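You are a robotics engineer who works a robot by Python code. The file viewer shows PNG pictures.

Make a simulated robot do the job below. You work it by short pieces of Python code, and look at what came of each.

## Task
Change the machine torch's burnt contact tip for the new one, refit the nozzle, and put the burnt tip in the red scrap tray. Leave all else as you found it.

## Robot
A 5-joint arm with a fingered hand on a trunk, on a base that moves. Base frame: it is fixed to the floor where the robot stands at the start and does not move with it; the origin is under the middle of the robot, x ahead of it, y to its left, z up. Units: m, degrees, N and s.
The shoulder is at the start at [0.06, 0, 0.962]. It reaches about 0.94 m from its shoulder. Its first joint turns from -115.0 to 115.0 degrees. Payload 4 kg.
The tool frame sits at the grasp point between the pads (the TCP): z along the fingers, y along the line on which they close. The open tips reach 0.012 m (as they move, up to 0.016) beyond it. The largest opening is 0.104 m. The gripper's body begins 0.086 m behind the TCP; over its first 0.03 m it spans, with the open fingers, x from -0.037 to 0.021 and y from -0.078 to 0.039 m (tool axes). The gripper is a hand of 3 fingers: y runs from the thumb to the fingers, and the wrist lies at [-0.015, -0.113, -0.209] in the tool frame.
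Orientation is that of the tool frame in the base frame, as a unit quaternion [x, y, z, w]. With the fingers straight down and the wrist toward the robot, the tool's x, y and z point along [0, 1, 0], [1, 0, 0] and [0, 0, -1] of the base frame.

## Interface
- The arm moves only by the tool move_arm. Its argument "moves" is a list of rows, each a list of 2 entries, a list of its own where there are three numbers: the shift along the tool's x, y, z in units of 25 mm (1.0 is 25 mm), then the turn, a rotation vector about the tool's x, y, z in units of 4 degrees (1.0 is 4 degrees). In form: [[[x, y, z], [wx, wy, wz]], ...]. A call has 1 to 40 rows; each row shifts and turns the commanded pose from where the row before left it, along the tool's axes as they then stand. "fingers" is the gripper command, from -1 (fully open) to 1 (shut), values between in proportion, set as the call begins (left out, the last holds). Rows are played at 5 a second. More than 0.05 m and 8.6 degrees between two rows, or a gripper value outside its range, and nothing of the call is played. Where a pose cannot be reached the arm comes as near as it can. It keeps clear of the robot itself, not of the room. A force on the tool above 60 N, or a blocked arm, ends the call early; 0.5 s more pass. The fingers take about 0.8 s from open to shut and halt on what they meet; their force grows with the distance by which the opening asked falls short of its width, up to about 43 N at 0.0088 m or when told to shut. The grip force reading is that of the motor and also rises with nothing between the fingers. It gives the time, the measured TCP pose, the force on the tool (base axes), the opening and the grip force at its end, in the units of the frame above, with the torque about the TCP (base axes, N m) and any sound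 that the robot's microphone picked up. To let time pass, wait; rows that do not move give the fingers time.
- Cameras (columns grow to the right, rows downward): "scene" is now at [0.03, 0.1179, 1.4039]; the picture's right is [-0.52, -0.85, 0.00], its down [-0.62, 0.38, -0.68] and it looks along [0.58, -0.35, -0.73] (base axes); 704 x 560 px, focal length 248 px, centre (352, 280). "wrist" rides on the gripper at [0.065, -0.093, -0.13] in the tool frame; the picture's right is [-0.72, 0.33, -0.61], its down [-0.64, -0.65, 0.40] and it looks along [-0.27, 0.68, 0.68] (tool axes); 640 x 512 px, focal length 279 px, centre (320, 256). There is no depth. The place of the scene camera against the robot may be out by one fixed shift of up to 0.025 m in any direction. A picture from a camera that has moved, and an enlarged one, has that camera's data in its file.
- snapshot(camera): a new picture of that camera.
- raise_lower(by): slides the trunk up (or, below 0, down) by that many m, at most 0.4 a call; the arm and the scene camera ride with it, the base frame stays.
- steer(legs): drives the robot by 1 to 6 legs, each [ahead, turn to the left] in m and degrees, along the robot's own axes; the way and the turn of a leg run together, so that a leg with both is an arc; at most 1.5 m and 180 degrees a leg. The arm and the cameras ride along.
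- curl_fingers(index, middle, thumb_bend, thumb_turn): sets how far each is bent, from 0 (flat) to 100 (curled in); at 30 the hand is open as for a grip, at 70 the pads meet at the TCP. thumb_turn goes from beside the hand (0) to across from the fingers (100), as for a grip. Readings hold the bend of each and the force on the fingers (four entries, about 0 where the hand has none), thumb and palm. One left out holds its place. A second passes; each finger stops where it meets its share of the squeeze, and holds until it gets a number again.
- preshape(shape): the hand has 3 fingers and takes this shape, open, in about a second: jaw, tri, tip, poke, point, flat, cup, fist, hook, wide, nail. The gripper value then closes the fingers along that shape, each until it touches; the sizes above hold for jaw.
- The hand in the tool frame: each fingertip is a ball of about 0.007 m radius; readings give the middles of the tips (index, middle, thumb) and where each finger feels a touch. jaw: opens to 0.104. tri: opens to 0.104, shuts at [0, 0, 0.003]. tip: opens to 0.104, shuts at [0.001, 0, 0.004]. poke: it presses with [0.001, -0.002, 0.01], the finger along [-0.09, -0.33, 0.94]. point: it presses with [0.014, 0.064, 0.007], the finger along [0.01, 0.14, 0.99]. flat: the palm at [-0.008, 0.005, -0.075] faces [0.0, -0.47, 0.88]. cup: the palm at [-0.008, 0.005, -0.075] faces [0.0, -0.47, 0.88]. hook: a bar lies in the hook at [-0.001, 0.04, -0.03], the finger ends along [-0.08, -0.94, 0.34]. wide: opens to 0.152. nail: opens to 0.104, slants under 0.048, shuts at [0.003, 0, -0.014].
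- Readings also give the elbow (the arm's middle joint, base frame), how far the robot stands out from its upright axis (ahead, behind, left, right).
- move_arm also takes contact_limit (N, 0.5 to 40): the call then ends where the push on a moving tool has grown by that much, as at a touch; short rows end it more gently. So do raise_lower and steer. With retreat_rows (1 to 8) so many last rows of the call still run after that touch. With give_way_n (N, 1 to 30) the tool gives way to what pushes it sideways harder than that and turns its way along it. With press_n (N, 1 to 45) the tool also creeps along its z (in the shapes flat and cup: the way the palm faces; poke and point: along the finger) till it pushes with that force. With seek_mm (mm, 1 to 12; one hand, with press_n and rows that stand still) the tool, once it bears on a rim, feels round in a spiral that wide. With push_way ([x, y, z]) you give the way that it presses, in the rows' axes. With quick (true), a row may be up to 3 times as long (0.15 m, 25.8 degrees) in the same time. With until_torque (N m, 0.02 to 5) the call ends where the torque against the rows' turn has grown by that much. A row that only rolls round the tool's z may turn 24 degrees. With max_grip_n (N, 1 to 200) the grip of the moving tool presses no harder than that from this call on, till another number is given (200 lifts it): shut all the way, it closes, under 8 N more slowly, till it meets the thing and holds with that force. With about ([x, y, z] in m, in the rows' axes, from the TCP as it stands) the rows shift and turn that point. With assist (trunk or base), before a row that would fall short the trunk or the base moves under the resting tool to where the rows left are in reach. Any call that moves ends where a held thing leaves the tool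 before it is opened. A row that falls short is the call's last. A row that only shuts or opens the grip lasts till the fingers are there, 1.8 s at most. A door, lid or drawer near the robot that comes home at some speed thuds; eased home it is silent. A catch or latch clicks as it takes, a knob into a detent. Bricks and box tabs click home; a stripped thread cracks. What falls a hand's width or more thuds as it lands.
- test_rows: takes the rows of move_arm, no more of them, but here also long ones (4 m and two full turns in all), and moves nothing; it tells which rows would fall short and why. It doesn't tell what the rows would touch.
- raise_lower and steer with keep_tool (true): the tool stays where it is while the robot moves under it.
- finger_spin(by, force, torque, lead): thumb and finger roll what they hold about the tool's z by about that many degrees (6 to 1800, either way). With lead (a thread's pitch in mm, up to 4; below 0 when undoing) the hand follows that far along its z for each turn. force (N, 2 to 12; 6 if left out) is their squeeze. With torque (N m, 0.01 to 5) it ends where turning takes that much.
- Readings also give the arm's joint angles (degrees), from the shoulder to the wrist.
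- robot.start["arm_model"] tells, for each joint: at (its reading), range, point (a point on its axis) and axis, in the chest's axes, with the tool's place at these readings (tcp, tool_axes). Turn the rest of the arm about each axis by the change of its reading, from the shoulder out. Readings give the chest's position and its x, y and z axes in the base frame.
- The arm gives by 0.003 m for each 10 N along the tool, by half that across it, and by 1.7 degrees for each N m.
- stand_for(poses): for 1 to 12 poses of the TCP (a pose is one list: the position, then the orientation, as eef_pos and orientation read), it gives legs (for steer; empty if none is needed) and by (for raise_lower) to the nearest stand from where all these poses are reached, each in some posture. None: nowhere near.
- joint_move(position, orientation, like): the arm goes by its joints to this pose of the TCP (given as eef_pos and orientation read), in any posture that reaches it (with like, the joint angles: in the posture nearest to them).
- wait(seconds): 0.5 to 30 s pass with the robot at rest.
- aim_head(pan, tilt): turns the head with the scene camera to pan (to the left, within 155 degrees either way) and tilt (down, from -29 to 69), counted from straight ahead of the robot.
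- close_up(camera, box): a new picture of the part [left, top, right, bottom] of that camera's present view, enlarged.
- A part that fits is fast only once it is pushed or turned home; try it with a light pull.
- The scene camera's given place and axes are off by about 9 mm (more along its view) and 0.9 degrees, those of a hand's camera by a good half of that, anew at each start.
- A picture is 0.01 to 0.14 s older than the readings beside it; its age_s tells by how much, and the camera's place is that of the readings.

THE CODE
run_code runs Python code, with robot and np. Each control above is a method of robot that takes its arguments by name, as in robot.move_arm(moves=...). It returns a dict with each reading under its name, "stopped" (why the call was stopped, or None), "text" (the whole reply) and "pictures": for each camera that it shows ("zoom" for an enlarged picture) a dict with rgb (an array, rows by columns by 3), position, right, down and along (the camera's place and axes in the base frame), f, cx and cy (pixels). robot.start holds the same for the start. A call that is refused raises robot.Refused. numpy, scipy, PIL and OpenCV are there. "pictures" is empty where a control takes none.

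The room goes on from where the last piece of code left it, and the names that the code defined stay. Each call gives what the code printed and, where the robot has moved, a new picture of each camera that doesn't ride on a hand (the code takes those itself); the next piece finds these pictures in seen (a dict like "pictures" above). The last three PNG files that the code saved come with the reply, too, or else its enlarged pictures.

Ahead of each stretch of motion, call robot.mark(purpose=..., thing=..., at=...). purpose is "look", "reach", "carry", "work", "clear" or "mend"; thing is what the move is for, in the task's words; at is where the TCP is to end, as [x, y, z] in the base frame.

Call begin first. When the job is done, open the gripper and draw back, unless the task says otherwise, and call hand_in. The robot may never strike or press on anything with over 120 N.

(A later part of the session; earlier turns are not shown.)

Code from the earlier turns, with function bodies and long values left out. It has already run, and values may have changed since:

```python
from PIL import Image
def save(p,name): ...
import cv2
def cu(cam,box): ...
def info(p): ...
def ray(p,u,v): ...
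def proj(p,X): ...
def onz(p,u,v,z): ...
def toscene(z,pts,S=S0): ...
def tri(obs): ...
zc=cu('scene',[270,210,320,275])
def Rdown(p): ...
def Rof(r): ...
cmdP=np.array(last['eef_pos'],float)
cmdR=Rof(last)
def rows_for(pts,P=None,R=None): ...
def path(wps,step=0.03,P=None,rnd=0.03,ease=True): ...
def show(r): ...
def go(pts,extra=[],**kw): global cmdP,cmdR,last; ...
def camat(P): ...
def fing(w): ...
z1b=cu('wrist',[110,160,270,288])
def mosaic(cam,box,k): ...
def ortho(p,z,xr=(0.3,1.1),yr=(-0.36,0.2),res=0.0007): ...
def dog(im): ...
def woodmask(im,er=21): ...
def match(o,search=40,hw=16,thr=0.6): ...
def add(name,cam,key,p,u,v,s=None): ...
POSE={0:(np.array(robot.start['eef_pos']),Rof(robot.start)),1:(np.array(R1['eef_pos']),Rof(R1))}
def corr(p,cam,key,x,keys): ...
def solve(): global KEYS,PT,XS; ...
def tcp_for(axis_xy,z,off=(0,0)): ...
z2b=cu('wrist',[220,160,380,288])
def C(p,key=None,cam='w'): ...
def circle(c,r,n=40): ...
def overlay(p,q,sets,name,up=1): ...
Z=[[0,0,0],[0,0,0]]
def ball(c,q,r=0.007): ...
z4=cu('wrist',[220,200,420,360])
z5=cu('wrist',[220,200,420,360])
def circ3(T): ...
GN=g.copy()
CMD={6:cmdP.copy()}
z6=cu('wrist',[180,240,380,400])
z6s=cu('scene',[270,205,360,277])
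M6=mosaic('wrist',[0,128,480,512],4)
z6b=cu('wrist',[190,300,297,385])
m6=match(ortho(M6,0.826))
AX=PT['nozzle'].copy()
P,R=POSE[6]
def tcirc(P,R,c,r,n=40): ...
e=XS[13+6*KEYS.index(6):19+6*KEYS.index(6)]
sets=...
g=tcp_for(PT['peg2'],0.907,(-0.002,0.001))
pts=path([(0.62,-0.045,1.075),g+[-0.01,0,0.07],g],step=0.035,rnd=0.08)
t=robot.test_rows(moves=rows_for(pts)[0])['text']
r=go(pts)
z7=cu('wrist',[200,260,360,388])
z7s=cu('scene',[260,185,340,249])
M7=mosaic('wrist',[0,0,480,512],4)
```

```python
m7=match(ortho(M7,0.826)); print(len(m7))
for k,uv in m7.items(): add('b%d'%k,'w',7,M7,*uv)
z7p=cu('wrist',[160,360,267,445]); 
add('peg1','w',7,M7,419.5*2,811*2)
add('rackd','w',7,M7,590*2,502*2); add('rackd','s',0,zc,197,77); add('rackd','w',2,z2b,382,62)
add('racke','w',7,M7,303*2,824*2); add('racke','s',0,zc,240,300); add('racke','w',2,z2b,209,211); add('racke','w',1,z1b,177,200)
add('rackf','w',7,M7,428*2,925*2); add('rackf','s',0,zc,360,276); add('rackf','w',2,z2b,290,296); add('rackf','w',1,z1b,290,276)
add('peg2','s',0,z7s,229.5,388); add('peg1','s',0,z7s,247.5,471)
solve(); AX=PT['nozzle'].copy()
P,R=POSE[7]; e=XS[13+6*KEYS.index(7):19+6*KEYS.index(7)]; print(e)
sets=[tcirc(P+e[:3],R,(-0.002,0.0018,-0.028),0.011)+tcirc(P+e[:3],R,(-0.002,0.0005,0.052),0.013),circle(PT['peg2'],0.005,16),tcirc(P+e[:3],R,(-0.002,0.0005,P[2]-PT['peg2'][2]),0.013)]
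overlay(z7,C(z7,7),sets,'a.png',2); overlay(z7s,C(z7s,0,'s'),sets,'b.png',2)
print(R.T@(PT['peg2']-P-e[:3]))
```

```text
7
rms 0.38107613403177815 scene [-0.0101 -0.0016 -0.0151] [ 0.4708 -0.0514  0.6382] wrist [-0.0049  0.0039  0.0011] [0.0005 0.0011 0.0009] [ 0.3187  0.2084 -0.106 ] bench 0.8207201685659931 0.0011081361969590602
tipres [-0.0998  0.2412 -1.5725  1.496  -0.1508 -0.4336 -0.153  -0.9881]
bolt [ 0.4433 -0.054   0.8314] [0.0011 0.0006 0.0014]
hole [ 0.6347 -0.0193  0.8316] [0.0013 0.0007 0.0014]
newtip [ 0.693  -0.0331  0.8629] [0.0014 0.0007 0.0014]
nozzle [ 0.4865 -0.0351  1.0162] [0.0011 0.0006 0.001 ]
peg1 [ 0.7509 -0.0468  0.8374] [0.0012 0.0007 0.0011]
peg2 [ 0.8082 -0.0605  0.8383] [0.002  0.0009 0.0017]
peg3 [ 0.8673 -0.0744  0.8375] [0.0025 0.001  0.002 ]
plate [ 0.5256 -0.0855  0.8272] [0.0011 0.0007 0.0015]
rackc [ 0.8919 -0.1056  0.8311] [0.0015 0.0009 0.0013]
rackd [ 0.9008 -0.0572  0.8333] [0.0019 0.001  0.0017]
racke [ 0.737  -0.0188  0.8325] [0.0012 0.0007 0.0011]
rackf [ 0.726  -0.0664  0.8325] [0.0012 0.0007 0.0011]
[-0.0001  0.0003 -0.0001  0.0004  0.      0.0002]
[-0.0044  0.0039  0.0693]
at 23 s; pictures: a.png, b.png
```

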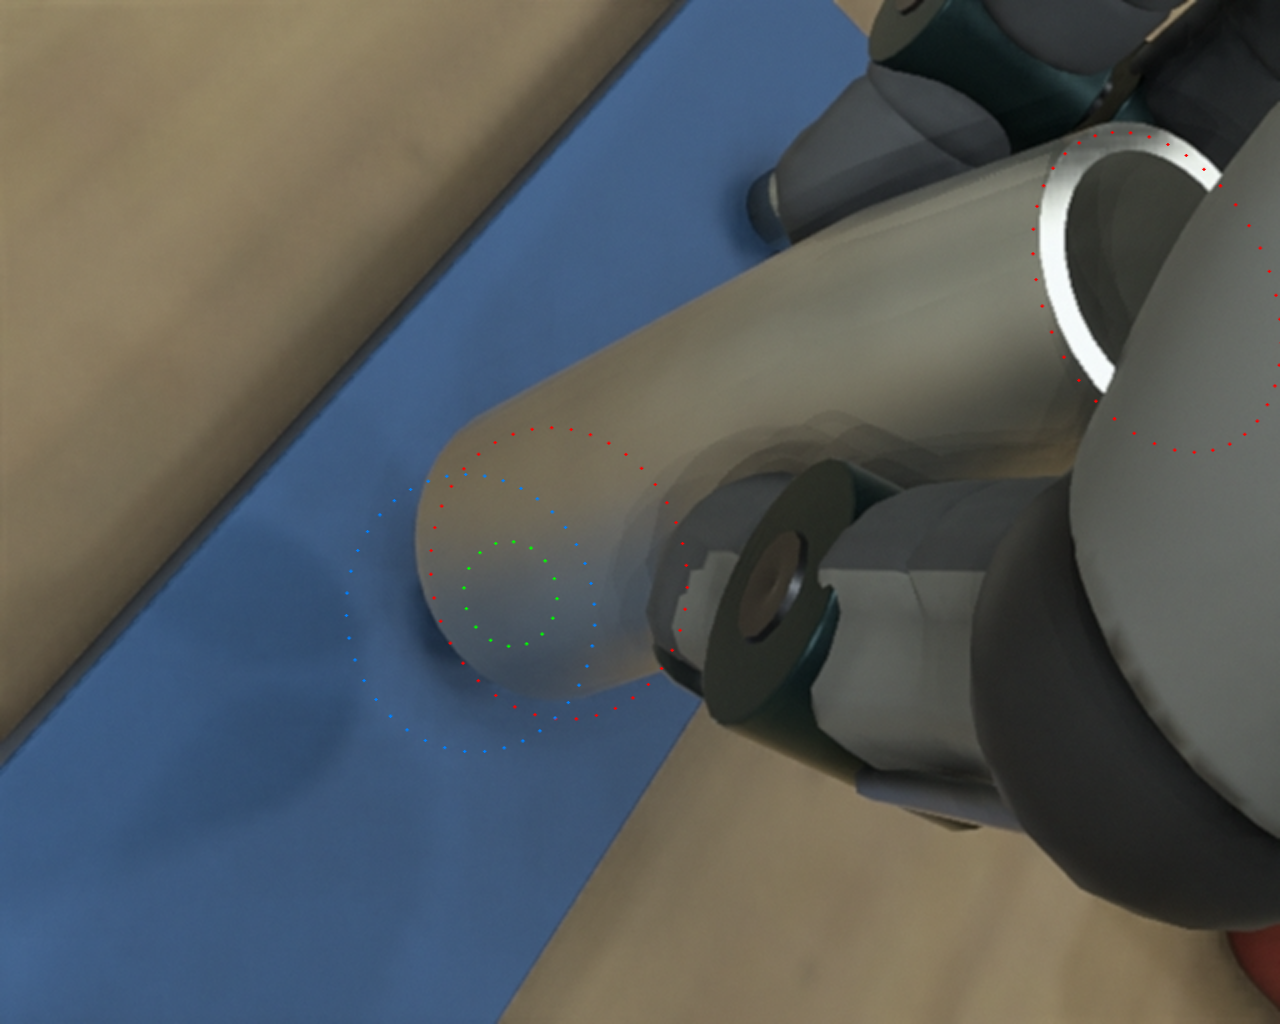

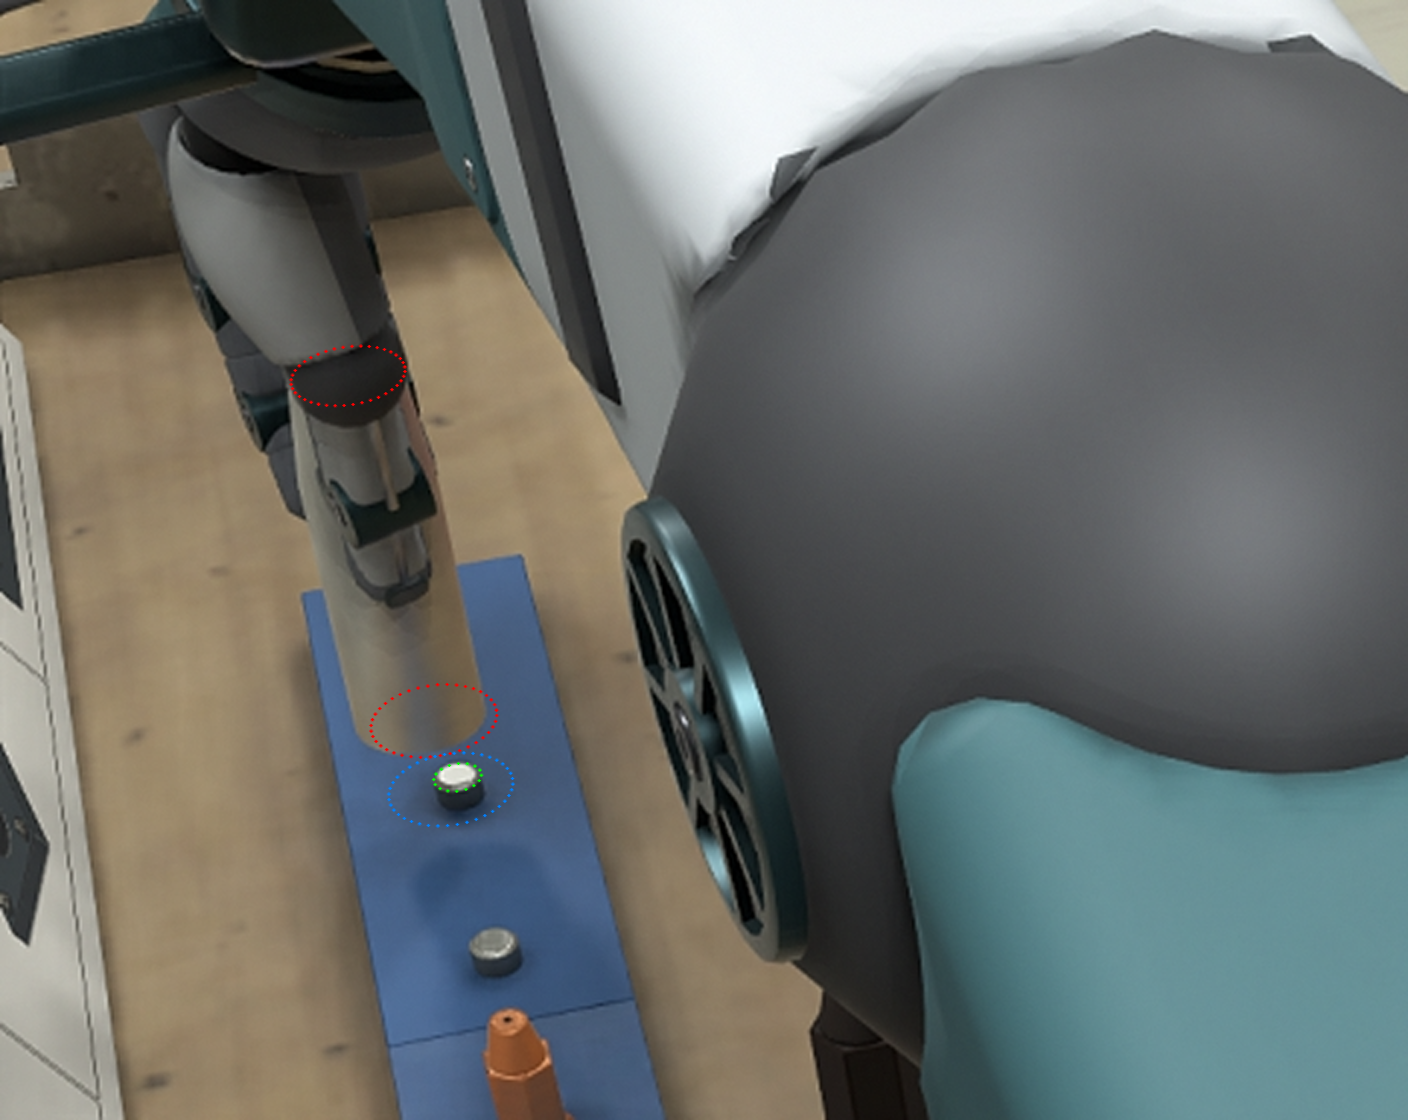

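```python
g=cmdP+cmdR@np.array([-0.0045,0.003,0]); GP=g.copy()
pts=[np.array([g[0],g[1],z]) for z in (0.902,0.897,0.892,0.888,0.886,0.884,0.8825,0.881)]
r=go(pts,contact_limit=3)
save(cu('wrist',[200,260,360,388]),'a.png'); save(cu('scene',[260,195,320,243]),'b.png')
```

```text
clock: 25.9
eef_pos: [0.8091, -0.0594, 0.8838]
orientation: [0.741, 0.672, 0.0, 0.001]
wrist_force: [0.0, 0.8, 0.8]
ft_torque: [0.01, -0.01, -0.02]
opening: 0.0192
grip_force: 19.8
shape: jaw
bend: [63.0, 63.0, 64.0, 100.0]
finger forces: [12.6, 8.3, 0.0, 0.0, 18.4, 0.1]
fingertips: [[0.007, 0.0173, 0.0029], [-0.0114, 0.0166, 0.0037], [0.0022, -0.0162, 0.0031]]
touch: [[0.0047, 0.0142, 0.0029], [-0.0089, 0.0128, 0.0041], [0.0011, -0.0113, 0.0033]]
joint angles: [5.8, 50.2, 0.0, 55.1, 0.0, 37.7, -0.2]
elbow: [0.3455, -0.0276, 1.1502]
joints allow a turn about the tool's z of: [0.0, 0.0]
trunk travel left (down, up): [-0.475, 0.515]
robot x, y, heading: [0.0019, 0.0005, -0.2]
stands out: [0.863, 0.286, 0.326, 0.326]
chest position: [-0.0001, 0.0005, 0.9621]
chest axes: [[1.0, 0.0, 0.0], [0.0, 1.0, -0.0001], [0.0, 0.0001, 1.0]]
head pan, tilt: [-31.4, 47.0]
stopped in row 8: the force on the tool changed by as much as was asked; the commanded pose now lies on the row's line, as far along as the tool got
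cmd [ 0.8091 -0.0594  0.8838] tilt [-0.0849 -0.0769 -0.0657]
at 26 s; pictures: scene, a.png, b.png
```

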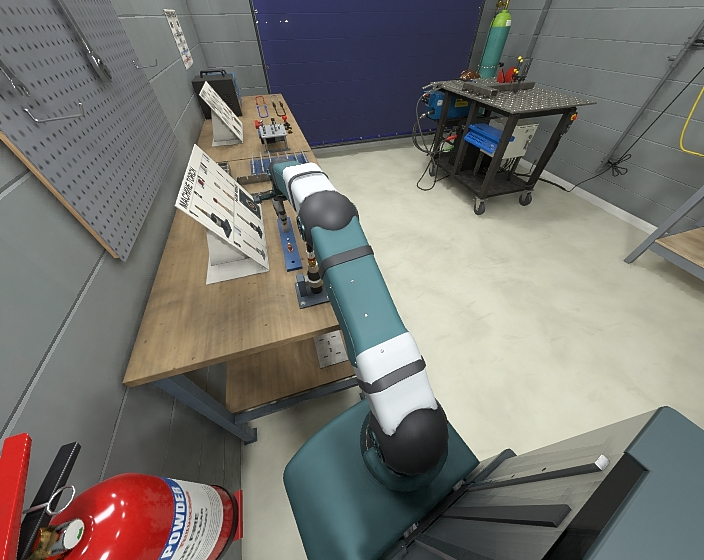

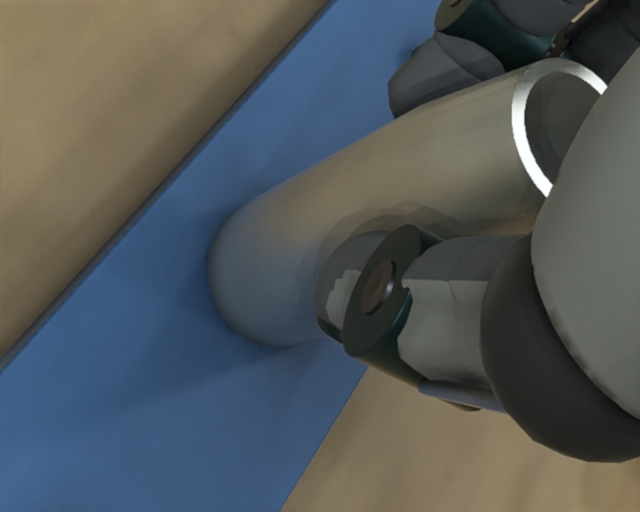

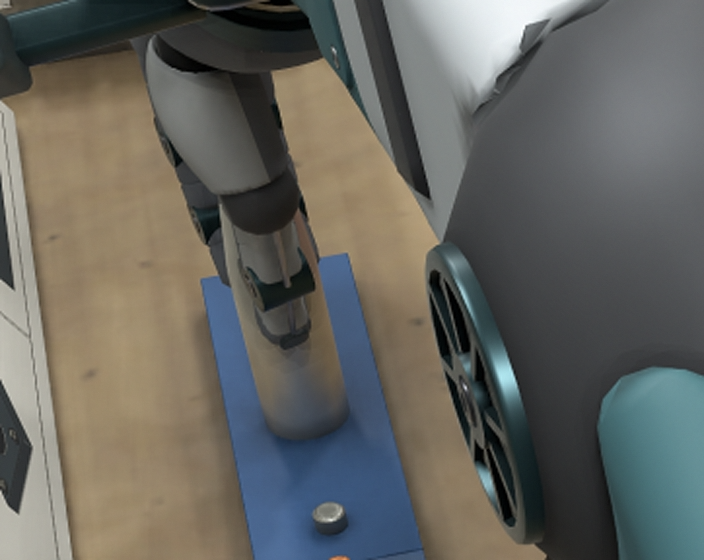

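```python
cmdP=np.array([GP[0]-0.0003,GP[1]+0.0014,0.8835]); cmdR=Rdown(GP); GP=cmdP.copy()
robot.mark(purpose='clear',thing='nozzle',at=[float(GP[0]),float(GP[1]),0.95])
r=go([cmdP.copy()]*3+path([cmdP+[0,0,0.012]],step=0.02),fingers=fing(0.05))
g=tcp_for(AX,1.045,(0.001,0))
robot.mark(purpose='reach',thing='burnt contact tip',at=[float(g[0]),float(g[1]),1.0])
pts=path([GP+[0,0,0.09],(0.62,-0.045,1.065),g],step=0.035,rnd=0.05)
r=go(pts)
r=robot.preshape(shape='tip'); print(r['text']); R8=r
POSE[8]=(np.array(r['eef_pos']),Rof(r)); CMD[8]=cmdP.copy()
z8=cu('wrist',[220,290,327,375]); z8s=cu('scene',[270,195,360,267]); M8=mosaic('wrist',[0,128,480,512],4)
save(z8,'a.png'); save(z8s,'b.png'); Image.fromarray(M8['rgb'][::2,::2]).save('c.png')
```

```text
clock: 27.8
eef_pos: [0.8078, -0.0611, 0.8942]
orientation: [0.741, 0.672, 0.0, 0.001]
wrist_force: [-0.6, -0.7, 0.2]
ft_torque: [0.0, 0.03, 0.03]
opening: 0.05
grip_force: 0.0
shape: jaw
bend: [50.0, 50.0, 52.0, 100.0]
finger forces: [0.0, 0.0, 0.0, 0.0, 0.0, 0.1]
fingertips: [[0.0053, 0.0316, 0.0032], [-0.0112, 0.032, 0.0034], [0.0004, -0.0333, 0.003]]
joint angles: [5.8, 50.0, 0.0, 53.7, 0.0, 39.3, -0.2]
elbow: [0.3432, -0.0297, 1.151]
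joints allow a turn about the tool's z of: [0.0, 0.0]
trunk travel left (down, up): [-0.475, 0.515]
robot x, y, heading: [0.0019, 0.0005, -0.2]
stands out: [0.874, 0.286, 0.326, 0.326]
chest position: [-0.0, 0.0005, 0.9621]
chest axes: [[1.0, 0.0, -0.0001], [0.0, 1.0, -0.0001], [0.0001, 0.0001, 1.0]]
head pan, tilt: [-31.4, 47.0]
cmd [ 0.8083 -0.0601  0.8955] tilt [-0.085  -0.0768 -0.2048]
clock: 31.1
eef_pos: [0.4867, -0.0376, 1.0435]
orientation: [0.748, 0.663, -0.001, 0.0]
wrist_force: [-0.4, -0.4, -0.2]
ft_torque: [0.03, 0.05, 0.01]
opening: 0.0496
grip_force: 0.1
shape: jaw
bend: [51.0, 51.0, 52.0, 100.0]
finger forces: [0.1, 0.0, 0.0, 0.0, 0.1, 0.0]
fingertips: [[0.0053, 0.0316, 0.0032], [-0.0112, 0.032, 0.0034], [0.0004, -0.0333, 0.003]]
joint angles: [7.0, -12.9, 0.0, 116.6, 0.0, 39.3, -0.1]
elbow: [0.0199, 0.0074, 1.3005]
joints allow a turn about the tool's z of: [0.0, 0.0]
trunk travel left (down, up): [-0.475, 0.515]
robot x, y, heading: [0.0019, 0.0005, -0.2]
stands out: [0.552, 0.286, 0.326, 0.326]
chest position: [-0.0001, 0.0004, 0.9621]
chest axes: [[1.0, 0.0, 0.0], [0.0, 1.0, 0.0], [0.0, 0.0, 1.0]]
head pan, tilt: [-31.4, 47.0]
cmd [ 0.4864 -0.0361  1.045 ] tilt [ 0.076  -0.0859 -0.1128]
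clock: 32.0
eef_pos: [0.4868, -0.0372, 1.0434]
orientation: [0.748, 0.664, -0.001, 0.001]
wrist_force: [0.5, 0.3, 0.2]
ft_torque: [0.03, 0.03, -0.04]
opening: 0.0918
grip_force: 0.1
shape: tip
bend: [31.0, 91.0, 33.0, 97.0]
finger forces: [0.0, 0.1, 0.0, 0.0, 0.0, 0.1]
fingertips: [[0.0014, 0.0584, 0.0017], [-0.0089, -0.0049, -0.0436], [0.0001, -0.0586, 0.0024]]
joint angles: [6.9, -12.9, 0.0, 116.6, 0.0, 39.2, -0.1]
elbow: [0.0199, 0.0074, 1.3005]
trunk travel left (down, up): [-0.475, 0.515]
robot x, y, heading: [0.0019, 0.0005, -0.2]
stands out: [0.554, 0.286, 0.326, 0.326]
chest position: [-0.0001, 0.0005, 0.9621]
chest axes: [[1.0, 0.0, 0.0], [0.0, 1.0, -0.0001], [0.0, 0.0001, 1.0]]
head pan, tilt: [-31.4, 47.0]
at 39 s; pictures: scene, a.png, b.png, c.png
```

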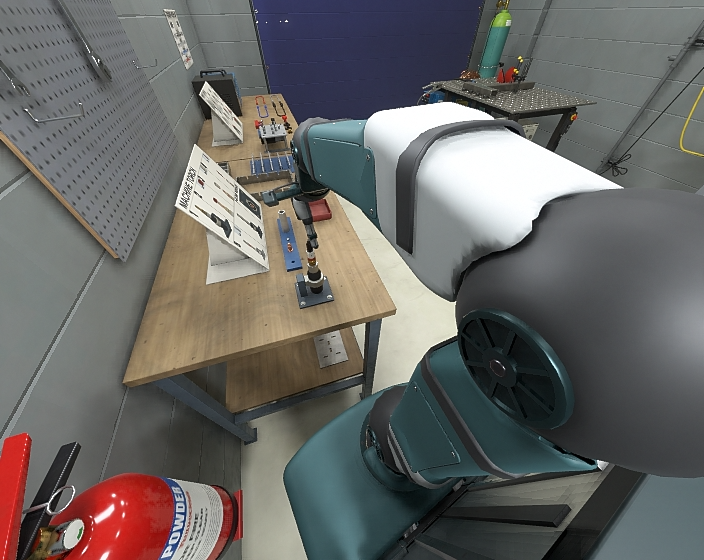

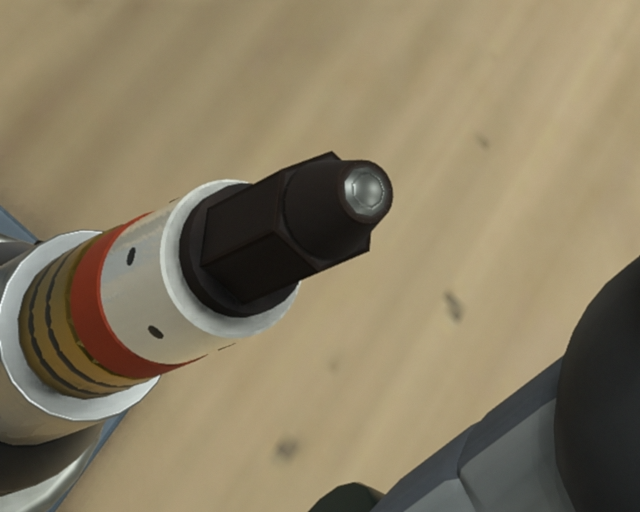

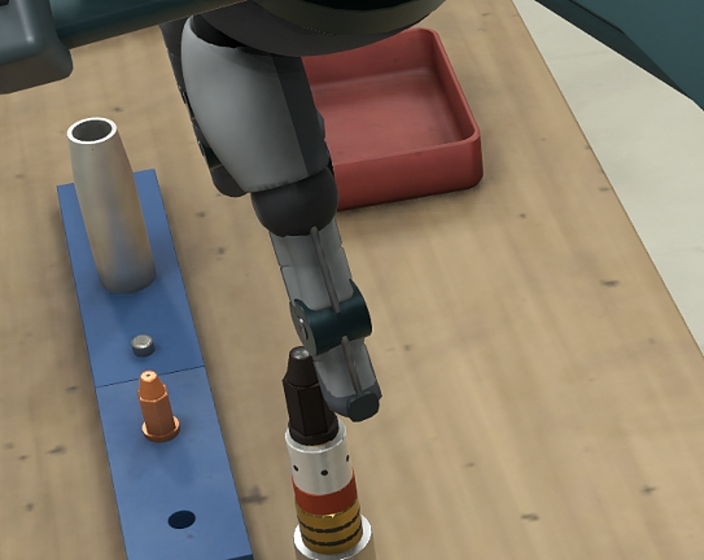

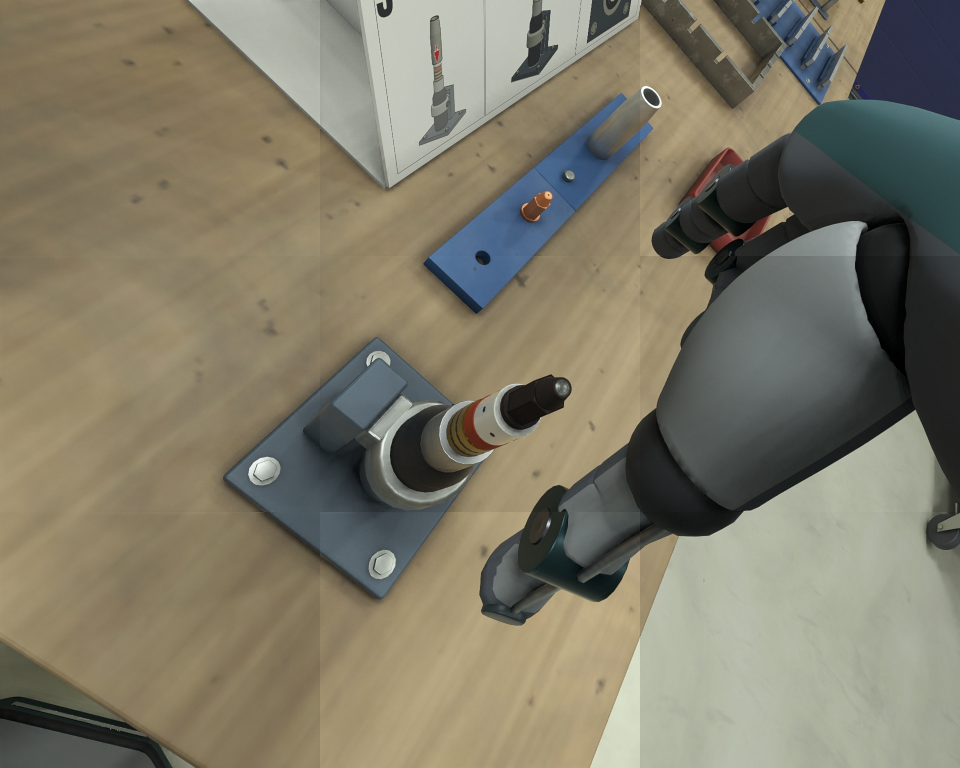

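```python
m8=match(ortho(M8,0.826)); print(len(m8))
for k,uv in m8.items(): add('b%d'%k,'w',8,M8,*uv)
add('hole','w',8,M8,483*2,257.5*2); add('bolt','w',8,M8,382.5*2,563*2); add('newtip','w',8,M8,548*2,195.5*2)
z8n=cu('wrist',[250,160,357,245])
solve(); AX=PT['nozzle'].copy()
P,R=POSE[8]; e=XS[13+6*KEYS.index(8):19+6*KEYS.index(8)]; print(e)
def hexa(c,af,a0): 
    V=[np.array(c)+af/np.sqrt(3)*np.array([np.cos(a0+k*np.pi/3),np.sin(a0+k*np.pi/3),0]) for k in range(7)]
    return [V[k]+(V[k+1]-V[k])*t for k in range(6) for t in (0,0.25,0.5,0.75)]
q8=C(z8,8); q8s=C(z8s,0,'s')
def zon(q,u,v,xy):
    o,d=ray(q,u,v); t=((np.array(xy)-o[:2])@d[:2])/(d[:2]@d[:2]); X=o+t*d; return X
print('top',zon(q8,366,191,AX[:2]))
for uv in [(332,152),(370,251),(318,272),(275,230),(290,172)]: print([onz(q8,*uv,z)-[AX[0],AX[1],0] for z in (1.002,1.004)])
for uv in [(203,265),(243,303),(208,208)]: print([onz(q8,*uv,z)-[AX[0],AX[1],0] for z in (0.984,0.986)])
sets=[circle([AX[0],AX[1],0.936],0.013)+circle([AX[0],AX[1],0.981],0.0095),circle([AX[0],AX[1],1.012],0.0036,12),circle([AX[0],AX[1],0.985],0.008),circle([AX[0],AX[1],1.003],0.0075)]
overlay(z8,q8,sets,'a.png',2); overlay(z8s,q8s,sets,'b.png',2); save(z8n,'c.png')
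print(R.T@(AX-P-e[:3]))
```

```text
32
rms 0.3835955240563484 scene [-0.0104 -0.0013 -0.0148] [ 0.478  -0.0458  0.6222] wrist [-0.0049  0.004   0.001 ] [0.0005 0.0011 0.0009] [ 0.3366  0.2114 -0.0922] bench 0.8205128284643407 0.0011062563873496564
tipres [-0.2542  0.2566 -1.7175  1.508  -0.2163 -0.5121 -0.0914 -1.1633]
bolt [ 0.4432 -0.0538  0.8309] [0.0011 0.0006 0.0013]
hole [ 0.6346 -0.0193  0.8316] [0.0013 0.0007 0.0014]
newtip [ 0.6929 -0.0331  0.8629] [0.0014 0.0007 0.0014]
nozzle [ 0.4864 -0.035   1.0161] [0.0011 0.0006 0.001 ]
peg1 [ 0.7509 -0.0468  0.8372] [0.0012 0.0008 0.0011]
peg2 [ 0.8082 -0.0605  0.8381] [0.002  0.0009 0.0017]
peg3 [ 0.8674 -0.0745  0.8373] [0.0025 0.001  0.002 ]
plate [ 0.5255 -0.0855  0.827 ] [0.0011 0.0007 0.0015]
rackc [ 0.8919 -0.1057  0.8309] [0.0015 0.0009 0.0013]
rackd [ 0.9009 -0.0572  0.8331] [0.0019 0.001  0.0017]
racke [ 0.7371 -0.0187  0.8323] [0.0012 0.0007 0.0011]
rackf [ 0.726  -0.0664  0.8323] [0.0012 0.0007 0.0011]
[ 0.0005 -0.0007  0.0003 -0.0006  0.0002 -0.0001]
top [ 0.4866 -0.0348  1.0135]
[array([0.0081, 0.0012, 1.002 ]), array([0.0071, 0.002 , 1.004 ])]
[array([-0.0003, -0.0079,  1.002 ]), array([-0.0012, -0.007 ,  1.004 ])]
[array([-0.0057, -0.0027,  1.002 ]), array([-0.0066, -0.0019,  1.004 ])]
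[array([-0.0039,  0.0041,  1.002 ]), array([-0.0048,  0.0049,  1.004 ])]
[array([0.0032, 0.0051, 1.002 ]), array([0.0022, 0.0059, 1.004 ])]
[array([-0.0041,  0.0042,  0.984 ]), array([-0.0049,  0.0048,  0.986 ])]
[array([-0.0058, -0.0025,  0.984 ]), array([-0.0066, -0.0017,  0.986 ])]
[array([0.0025, 0.0065, 0.984 ]), array([0.0016, 0.0072, 0.986 ])]
[ 0.0028 -0.0012  0.0276]
at 41 s; pictures: a.png, b.png, c.png
```

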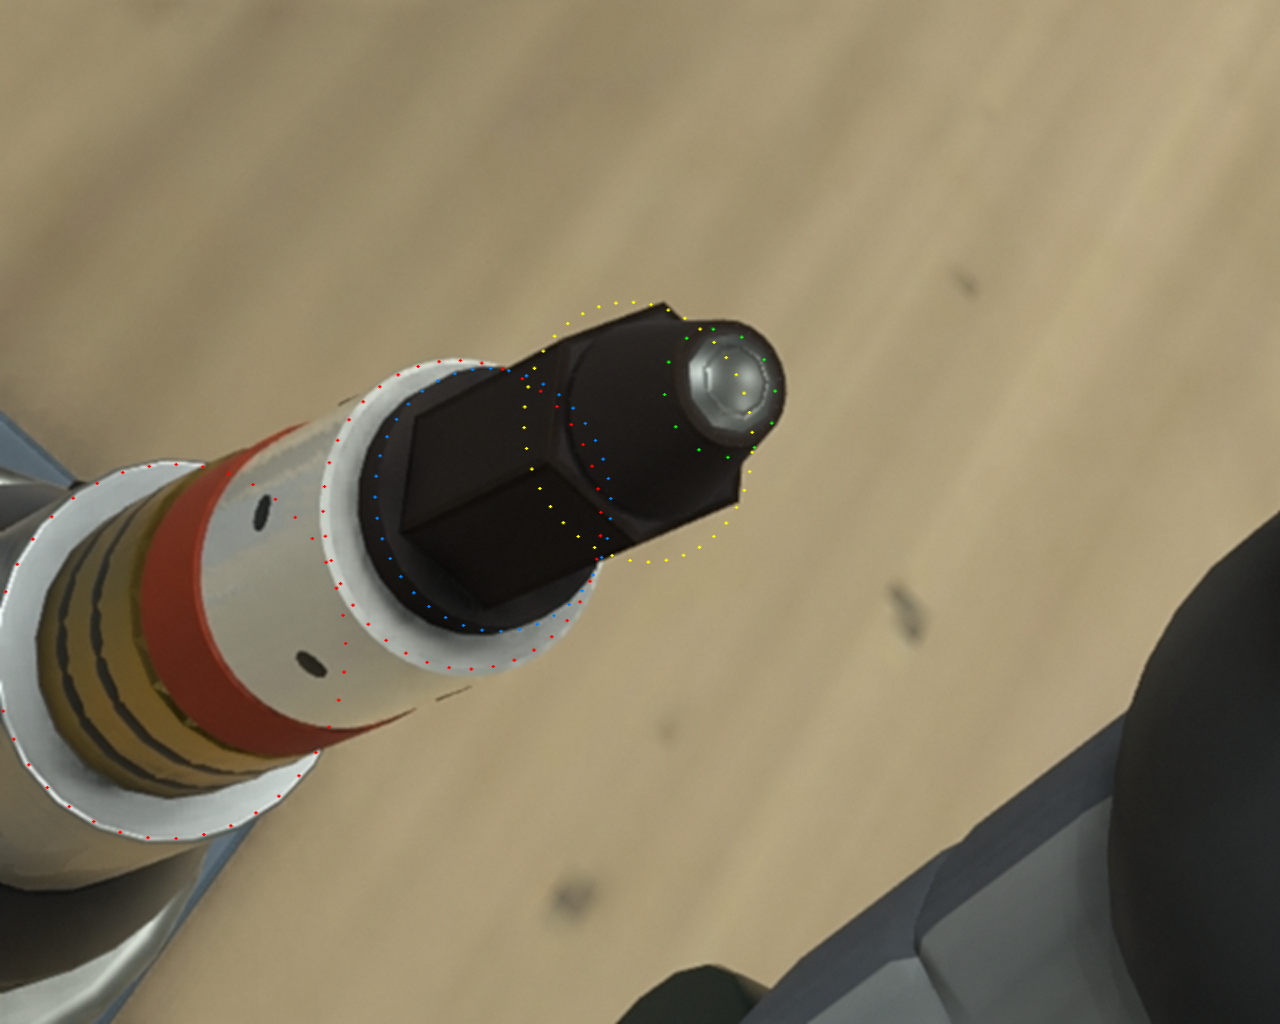

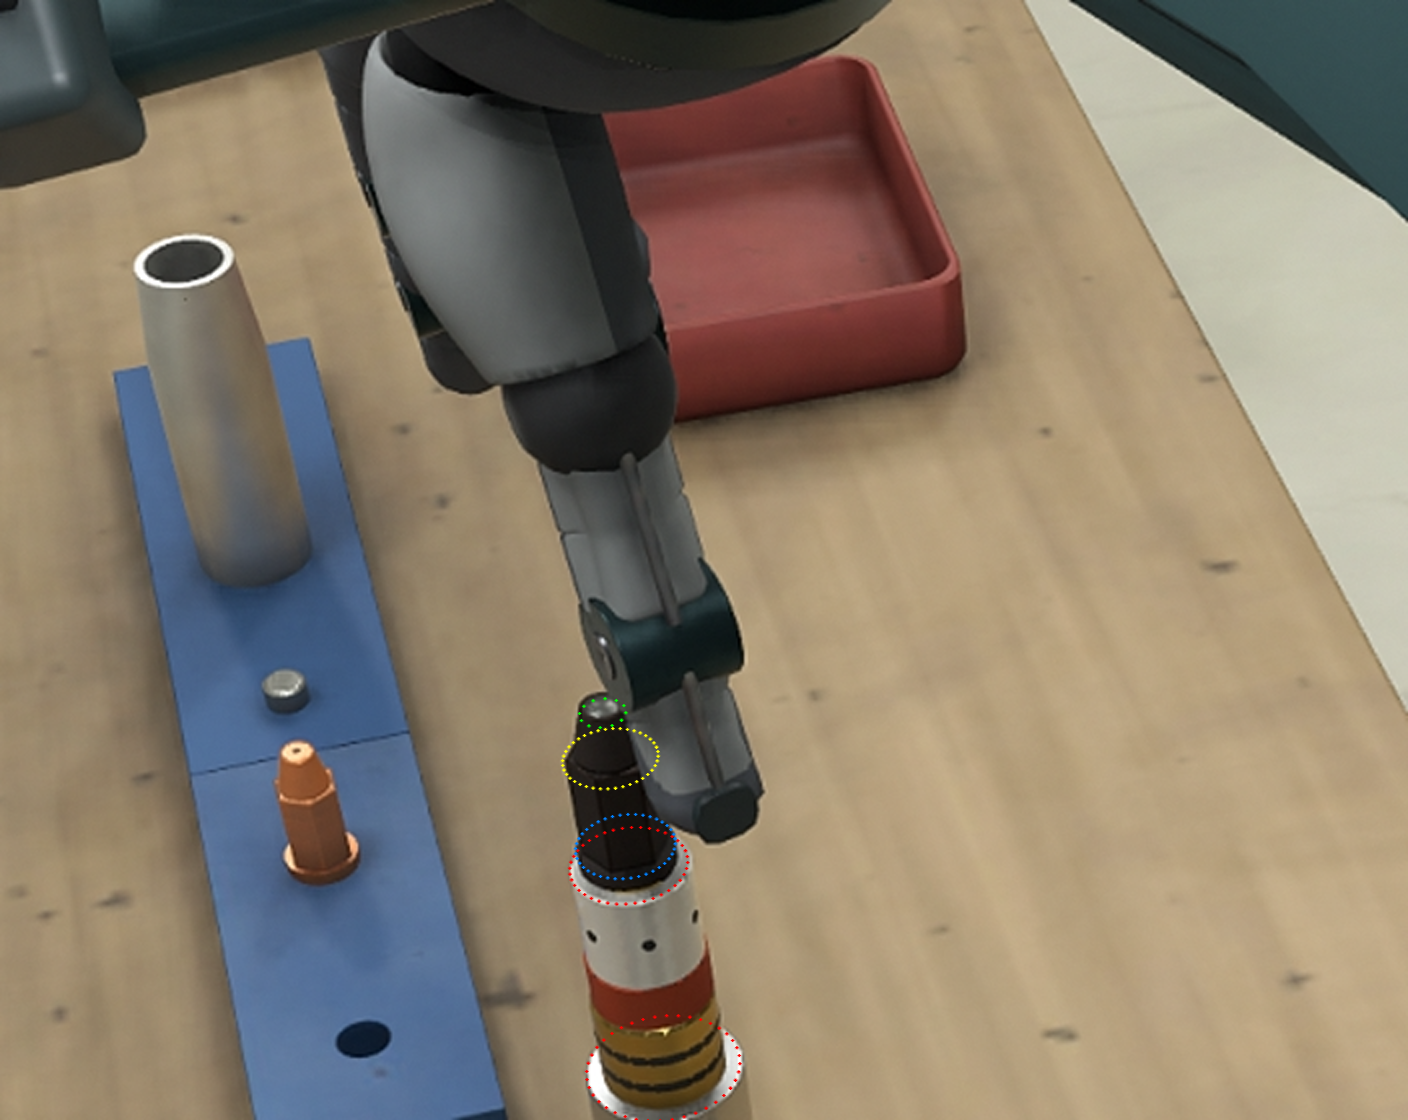

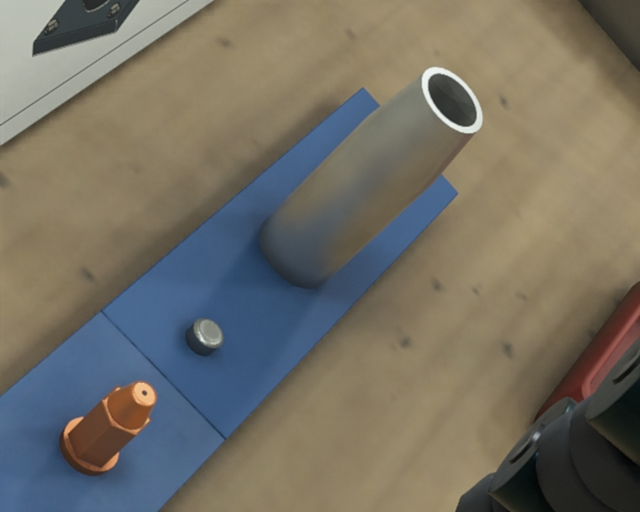

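```python
cmdP=P+e[:3]; 
g=tcp_for(AX,0.999,(0.0007,0)); GT=g.copy()
robot.mark(purpose='reach',thing='burnt contact tip',at=list(map(float,g)))
r=go(path([g+[0,0,0.02],g],step=0.012,rnd=0.01),fingers=fing(0.032))
r=go([],extra=[Z]*2,fingers=1.0,max_grip_n=5); R9=r
POSE[9]=(np.array(r['eef_pos']),Rof(r)); P,R=POSE[9]
print(R.T@(AX-P))
z9=cu('wrist',[240,250,400,378]); z9s=cu('scene',[280,215,340,263]); save(z9,'a.png'); save(z9s,'b.png')
```

```text
clock: 43.1
eef_pos: [0.4842, -0.033, 0.9983]
orientation: [0.747, 0.665, 0.001, 0.0]
wrist_force: [-0.5, 0.3, -0.2]
ft_torque: [-0.02, 0.0, 0.01]
opening: 0.0298
grip_force: 0.0
shape: tip
bend: [63.0, 94.0, 59.0, 100.0]
finger forces: [0.0, 0.0, 0.0, 0.1, 0.0, 0.0]
fingertips: [[0.0003, 0.0172, 0.0033], [-0.0093, -0.004, -0.0478], [0.0006, -0.0198, 0.0017]]
joint angles: [6.6, -11.5, 0.0, 122.8, 0.0, 31.7, 0.2]
elbow: [0.0283, 0.0016, 1.3032]
joints allow a turn about the tool's z of: [0.0, 0.0]
trunk travel left (down, up): [-0.475, 0.515]
robot x, y, heading: [0.0019, 0.0005, -0.2]
stands out: [0.532, 0.286, 0.326, 0.326]
chest position: [-0.0001, 0.0005, 0.9621]
chest axes: [[1.0, 0.0, 0.0], [0.0, 1.0, -0.0001], [0.0, 0.0001, 1.0]]
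head pan, tilt: [-31.4, 47.0]
cmd [ 0.4863 -0.0357  0.999 ] tilt [-0.0763  0.0854  0.2143]
clock: 45.0
eef_pos: [0.4865, -0.0346, 0.9992]
orientation: [0.748, 0.664, 0.001, 0.0]
wrist_force: [3.2, -0.2, -0.4]
mean force: [1.0, -0.09, 0.34]
ft_torque: [0.01, -0.07, -0.01]
opening: 0.007
grip_force: 4.8
shape: tip
bend: [64.0, 96.0, 67.0, 100.0]
finger forces: [6.5, 0.2, 0.0, 0.1, 3.9, 0.0]
fingertips: [[-0.0001, 0.0132, 0.0053], [-0.0078, -0.0025, -0.0527], [0.0003, -0.0113, 0.0035]]
touch: [[0.0009, 0.0084, 0.0056], -, [0.0007, -0.005, 0.0033]]
joint angles: [6.6, -11.5, 0.0, 122.7, 0.0, 31.6, 0.2]
elbow: [0.0283, 0.0016, 1.3032]
joints allow a turn about the tool's z of: [0.0, 0.0]
trunk travel left (down, up): [-0.475, 0.515]
robot x, y, heading: [0.0019, 0.0005, -0.2]
stands out: [0.528, 0.286, 0.326, 0.326]
chest position: [0.0002, 0.0004, 0.9621]
chest axes: [[1.0, 0.0, -0.0003], [0.0, 1.0, 0.0], [0.0003, 0.0, 1.0]]
head pan, tilt: [-31.4, 47.0]
cmd [ 0.4863 -0.0357  0.999 ] tilt [-0.0762  0.0855  0.1974]
[-0.0004 -0.     -0.0169]
at 45 s; pictures: scene, a.png, b.png
```

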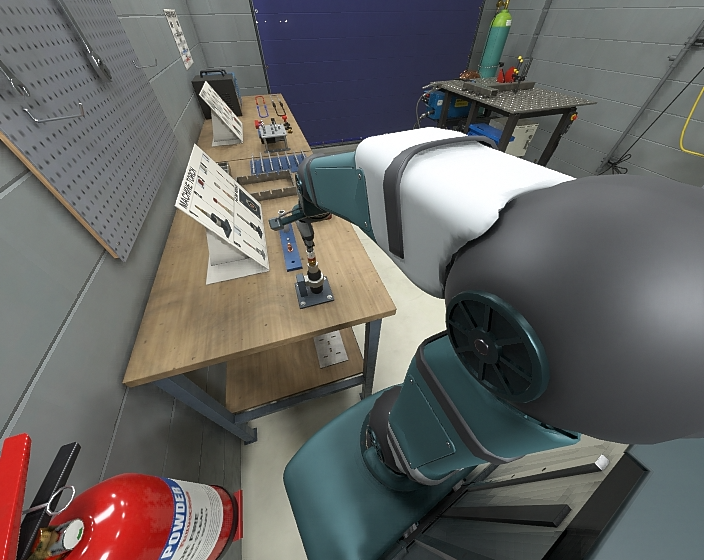

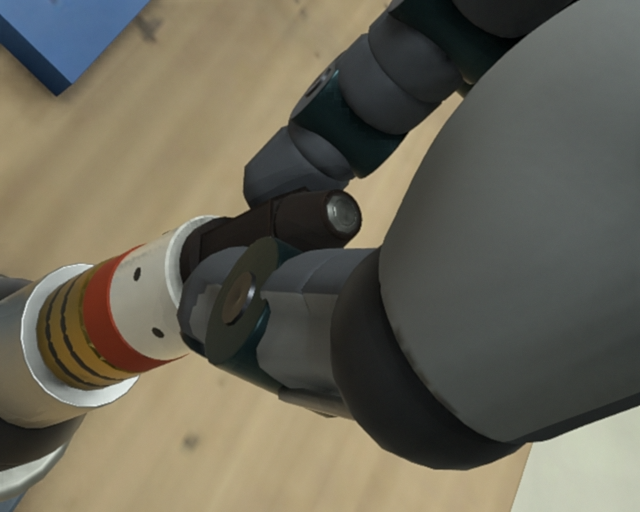

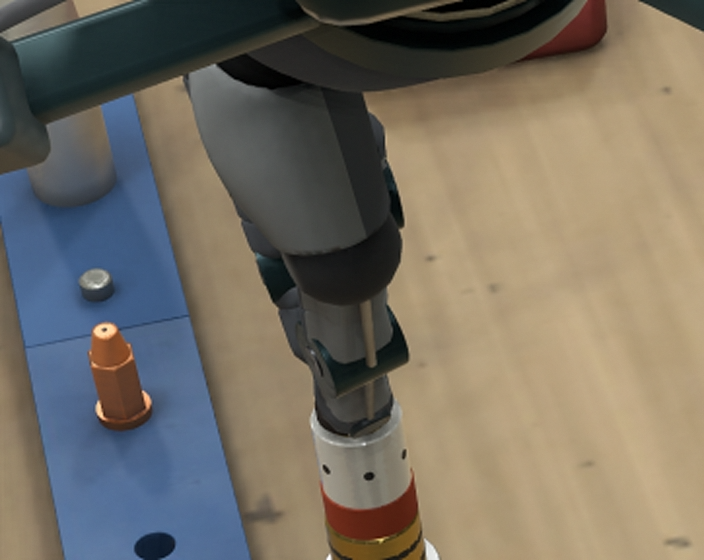

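```python
g=cmdP+cmdR@np.array([0.0003,0.001,-0.0008])
robot.mark(purpose='work',thing='burnt contact tip',at=[float(g[0]),float(g[1]),float(g[2]+0.008)])
r=go([g]); GT=g.copy()
r=robot.finger_spin(by=-360,force=8,lead=-1.25); print(r['text']); R10=r
POSE[10]=(np.array(r['eef_pos']),Rof(r))
z10=cu('wrist',[240,250,400,378]); z10s=cu('scene',[280,215,340,263]); save(z10,'a.png'); save(z10s,'b.png')
```

```text
clock: 45.6
eef_pos: [0.4868, -0.0347, 0.9995]
orientation: [0.748, 0.664, 0.001, 0.0]
wrist_force: [1.1, -0.4, 0.2]
ft_torque: [0.04, -0.06, 0.03]
opening: 0.0069
grip_force: 5.1
shape: tip
bend: [64.0, 100.0, 67.0, 100.0]
finger forces: [5.9, 0.1, 0.0, 0.0, 4.2, 0.0]
fingertips: [[0.0005, 0.012, 0.0052], [-0.0093, -0.0029, -0.057], [0.0003, -0.0113, 0.0035]]
touch: [[0.0007, 0.0079, 0.0043], -, [-0.0003, -0.0053, 0.0023]]
joint angles: [6.6, -11.4, 0.0, 122.6, 0.0, 31.7, 0.2]
elbow: [0.0316, 0.0041, 1.3022]
joints allow a turn about the tool's z of: [0.0, 0.0]
trunk travel left (down, up): [-0.475, 0.515]
robot x, y, heading: [0.0019, 0.0005, -0.2]
stands out: [0.529, 0.286, 0.326, 0.326]
chest position: [0.0001, 0.0004, 0.9621]
chest axes: [[1.0, 0.0, -0.0002], [0.0, 1.0, 0.0], [0.0002, 0.0, 1.0]]
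head pan, tilt: [-31.4, 47.0]
cmd [ 0.4873 -0.0355  0.9998] tilt [-0.0762  0.0856  0.1888]
clock: 48.2
eef_pos: [0.4871, -0.0347, 0.9989]
orientation: [0.748, 0.664, 0.001, 0.0]
wrist_force: [0.8, 0.3, 0.2]
mean force: [0.91, -0.18, -0.19]
ft_torque: [-0.02, 0.0, -0.01]
opening: 0.0073
grip_force: 7.8
shape: tip
bend: [65.0, 100.0, 67.0, 100.0]
finger forces: [7.5, 0.0, 0.0, 0.0, 7.0, 0.0]
fingertips: [[0.0016, 0.0128, 0.0039], [-0.0093, -0.0018, -0.0592], [0.0003, -0.0113, 0.0035]]
touch: [[0.0008, 0.0073, 0.0041], -, [0.0002, -0.0046, 0.0026]]
joint angles: [6.7, -11.3, 0.0, 122.5, 0.0, 31.7, 0.1]
elbow: [0.0299, 0.0041, 1.305]
trunk travel left (down, up): [-0.475, 0.515]
robot x, y, heading: [0.0019, 0.0005, -0.2]
stands out: [0.529, 0.286, 0.326, 0.326]
chest position: [0.0001, 0.0004, 0.9621]
chest axes: [[1.0, 0.0, -0.0002], [0.0, 1.0, 0.0], [0.0002, 0.0, 1.0]]
head pan, tilt: [-31.4, 47.0]
fingers rolled: 0.0
strokes: 0
stopped: the wrist has no room to roll
at 48 s; pictures: scene, a.png, b.png
```

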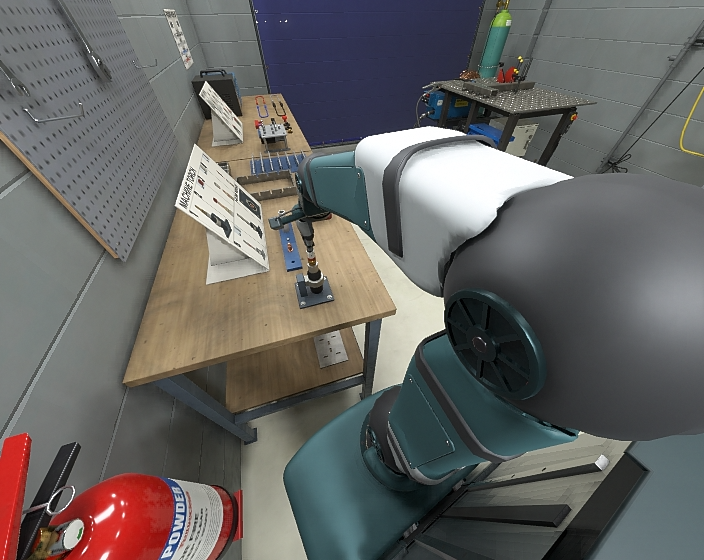

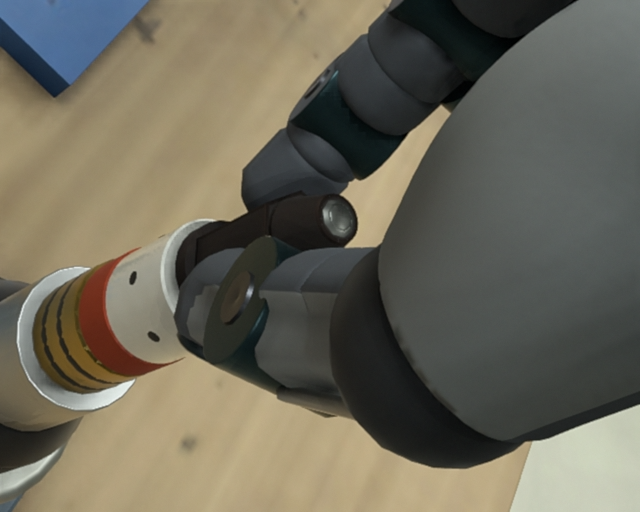

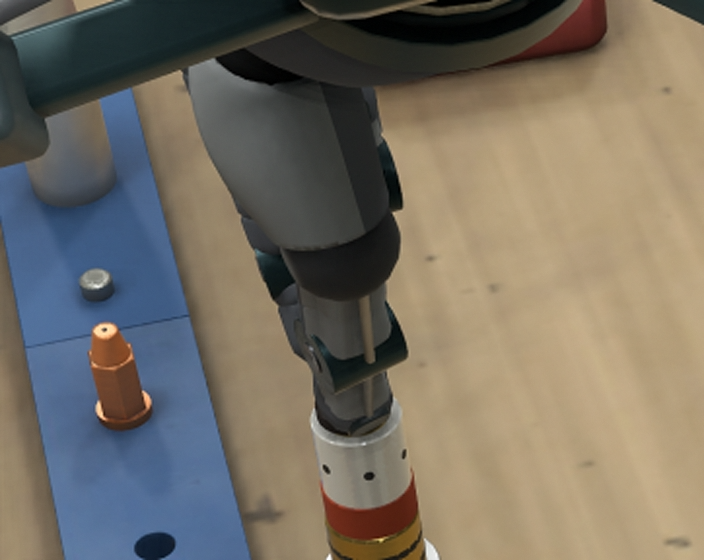

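```python
try:
    r=robot.finger_spin(by=-90,force=8); print(r['text'])
    z11=cu('wrist',[240,250,400,378]); save(z11,'a.png')
except robot.Refused as ex:
    print('refused',ex)
```

```text
clock: 55.1
eef_pos: [0.4878, -0.0337, 1.0014]
orientation: [0.748, 0.664, 0.001, 0.0]
wrist_force: [-0.6, 0.2, -1.0]
ft_torque: [-0.04, 0.0, 0.02]
opening: 0.0159
grip_force: 0.1
shape: tip
bend: [62.0, 96.0, 65.0, 100.0]
finger forces: [0.0, 0.0, 0.1, 0.0, 0.0, 0.1]
fingertips: [[0.0026, 0.0164, 0.005], [-0.009, -0.0034, -0.0516], [-0.0026, -0.0154, 0.0022]]
joint angles: [6.6, -11.3, 0.0, 122.4, 0.0, 31.9, 0.1]
elbow: [0.0299, 0.0041, 1.305]
trunk travel left (down, up): [-0.475, 0.515]
robot x, y, heading: [0.0019, 0.0005, -0.2]
stands out: [0.53, 0.286, 0.326, 0.326]
chest position: [-0.0001, 0.0005, 0.9621]
chest axes: [[1.0, -0.0002, 0.0], [0.0002, 1.0, -0.0001], [0.0, 0.0001, 1.0]]
head pan, tilt: [-31.4, 47.0]
fingers rolled: -67.0
strokes: 3
stopped: it turns too hard, or the strokes slip, at about 0.03 N m
at 55 s; pictures: scene, a.png
```

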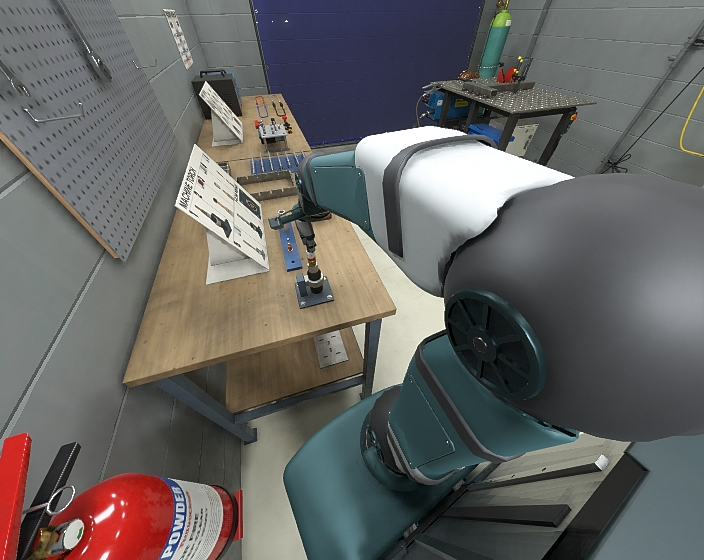

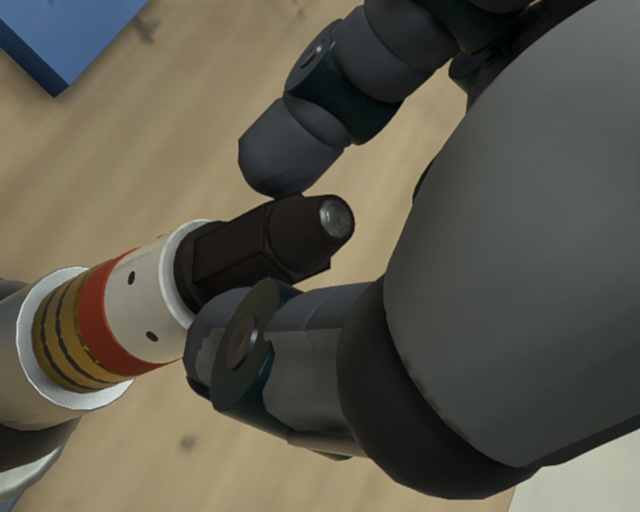

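```python
R11=r; POSE[11]=(np.array(r['eef_pos']),Rof(r))
def bright(p,g=0.55):
    q=dict(p); q['rgb']=(255*(p['rgb']/255.)**g).astype('u1'); return q
z11=cu('wrist',[260,275,340,339])
q=C(z11,11)
# align on the bead
Image.fromarray(cv2.resize(bright(z11)['rgb'],None,fx=1.5,fy=1.5,interpolation=cv2.INTER_CUBIC)).save('b.png')
sets=[circle([AX[0],AX[1],0.981],0.0095),hexa([AX[0],AX[1],1.004],0.012,np.radians(16))[::4],hexa([AX[0],AX[1],0.985],0.012,np.radians(16))[::4]]
overlay(bright(z11),q,sets,'a.png',2)
```

```text
at 55 s; pictures: b.png, a.png
```

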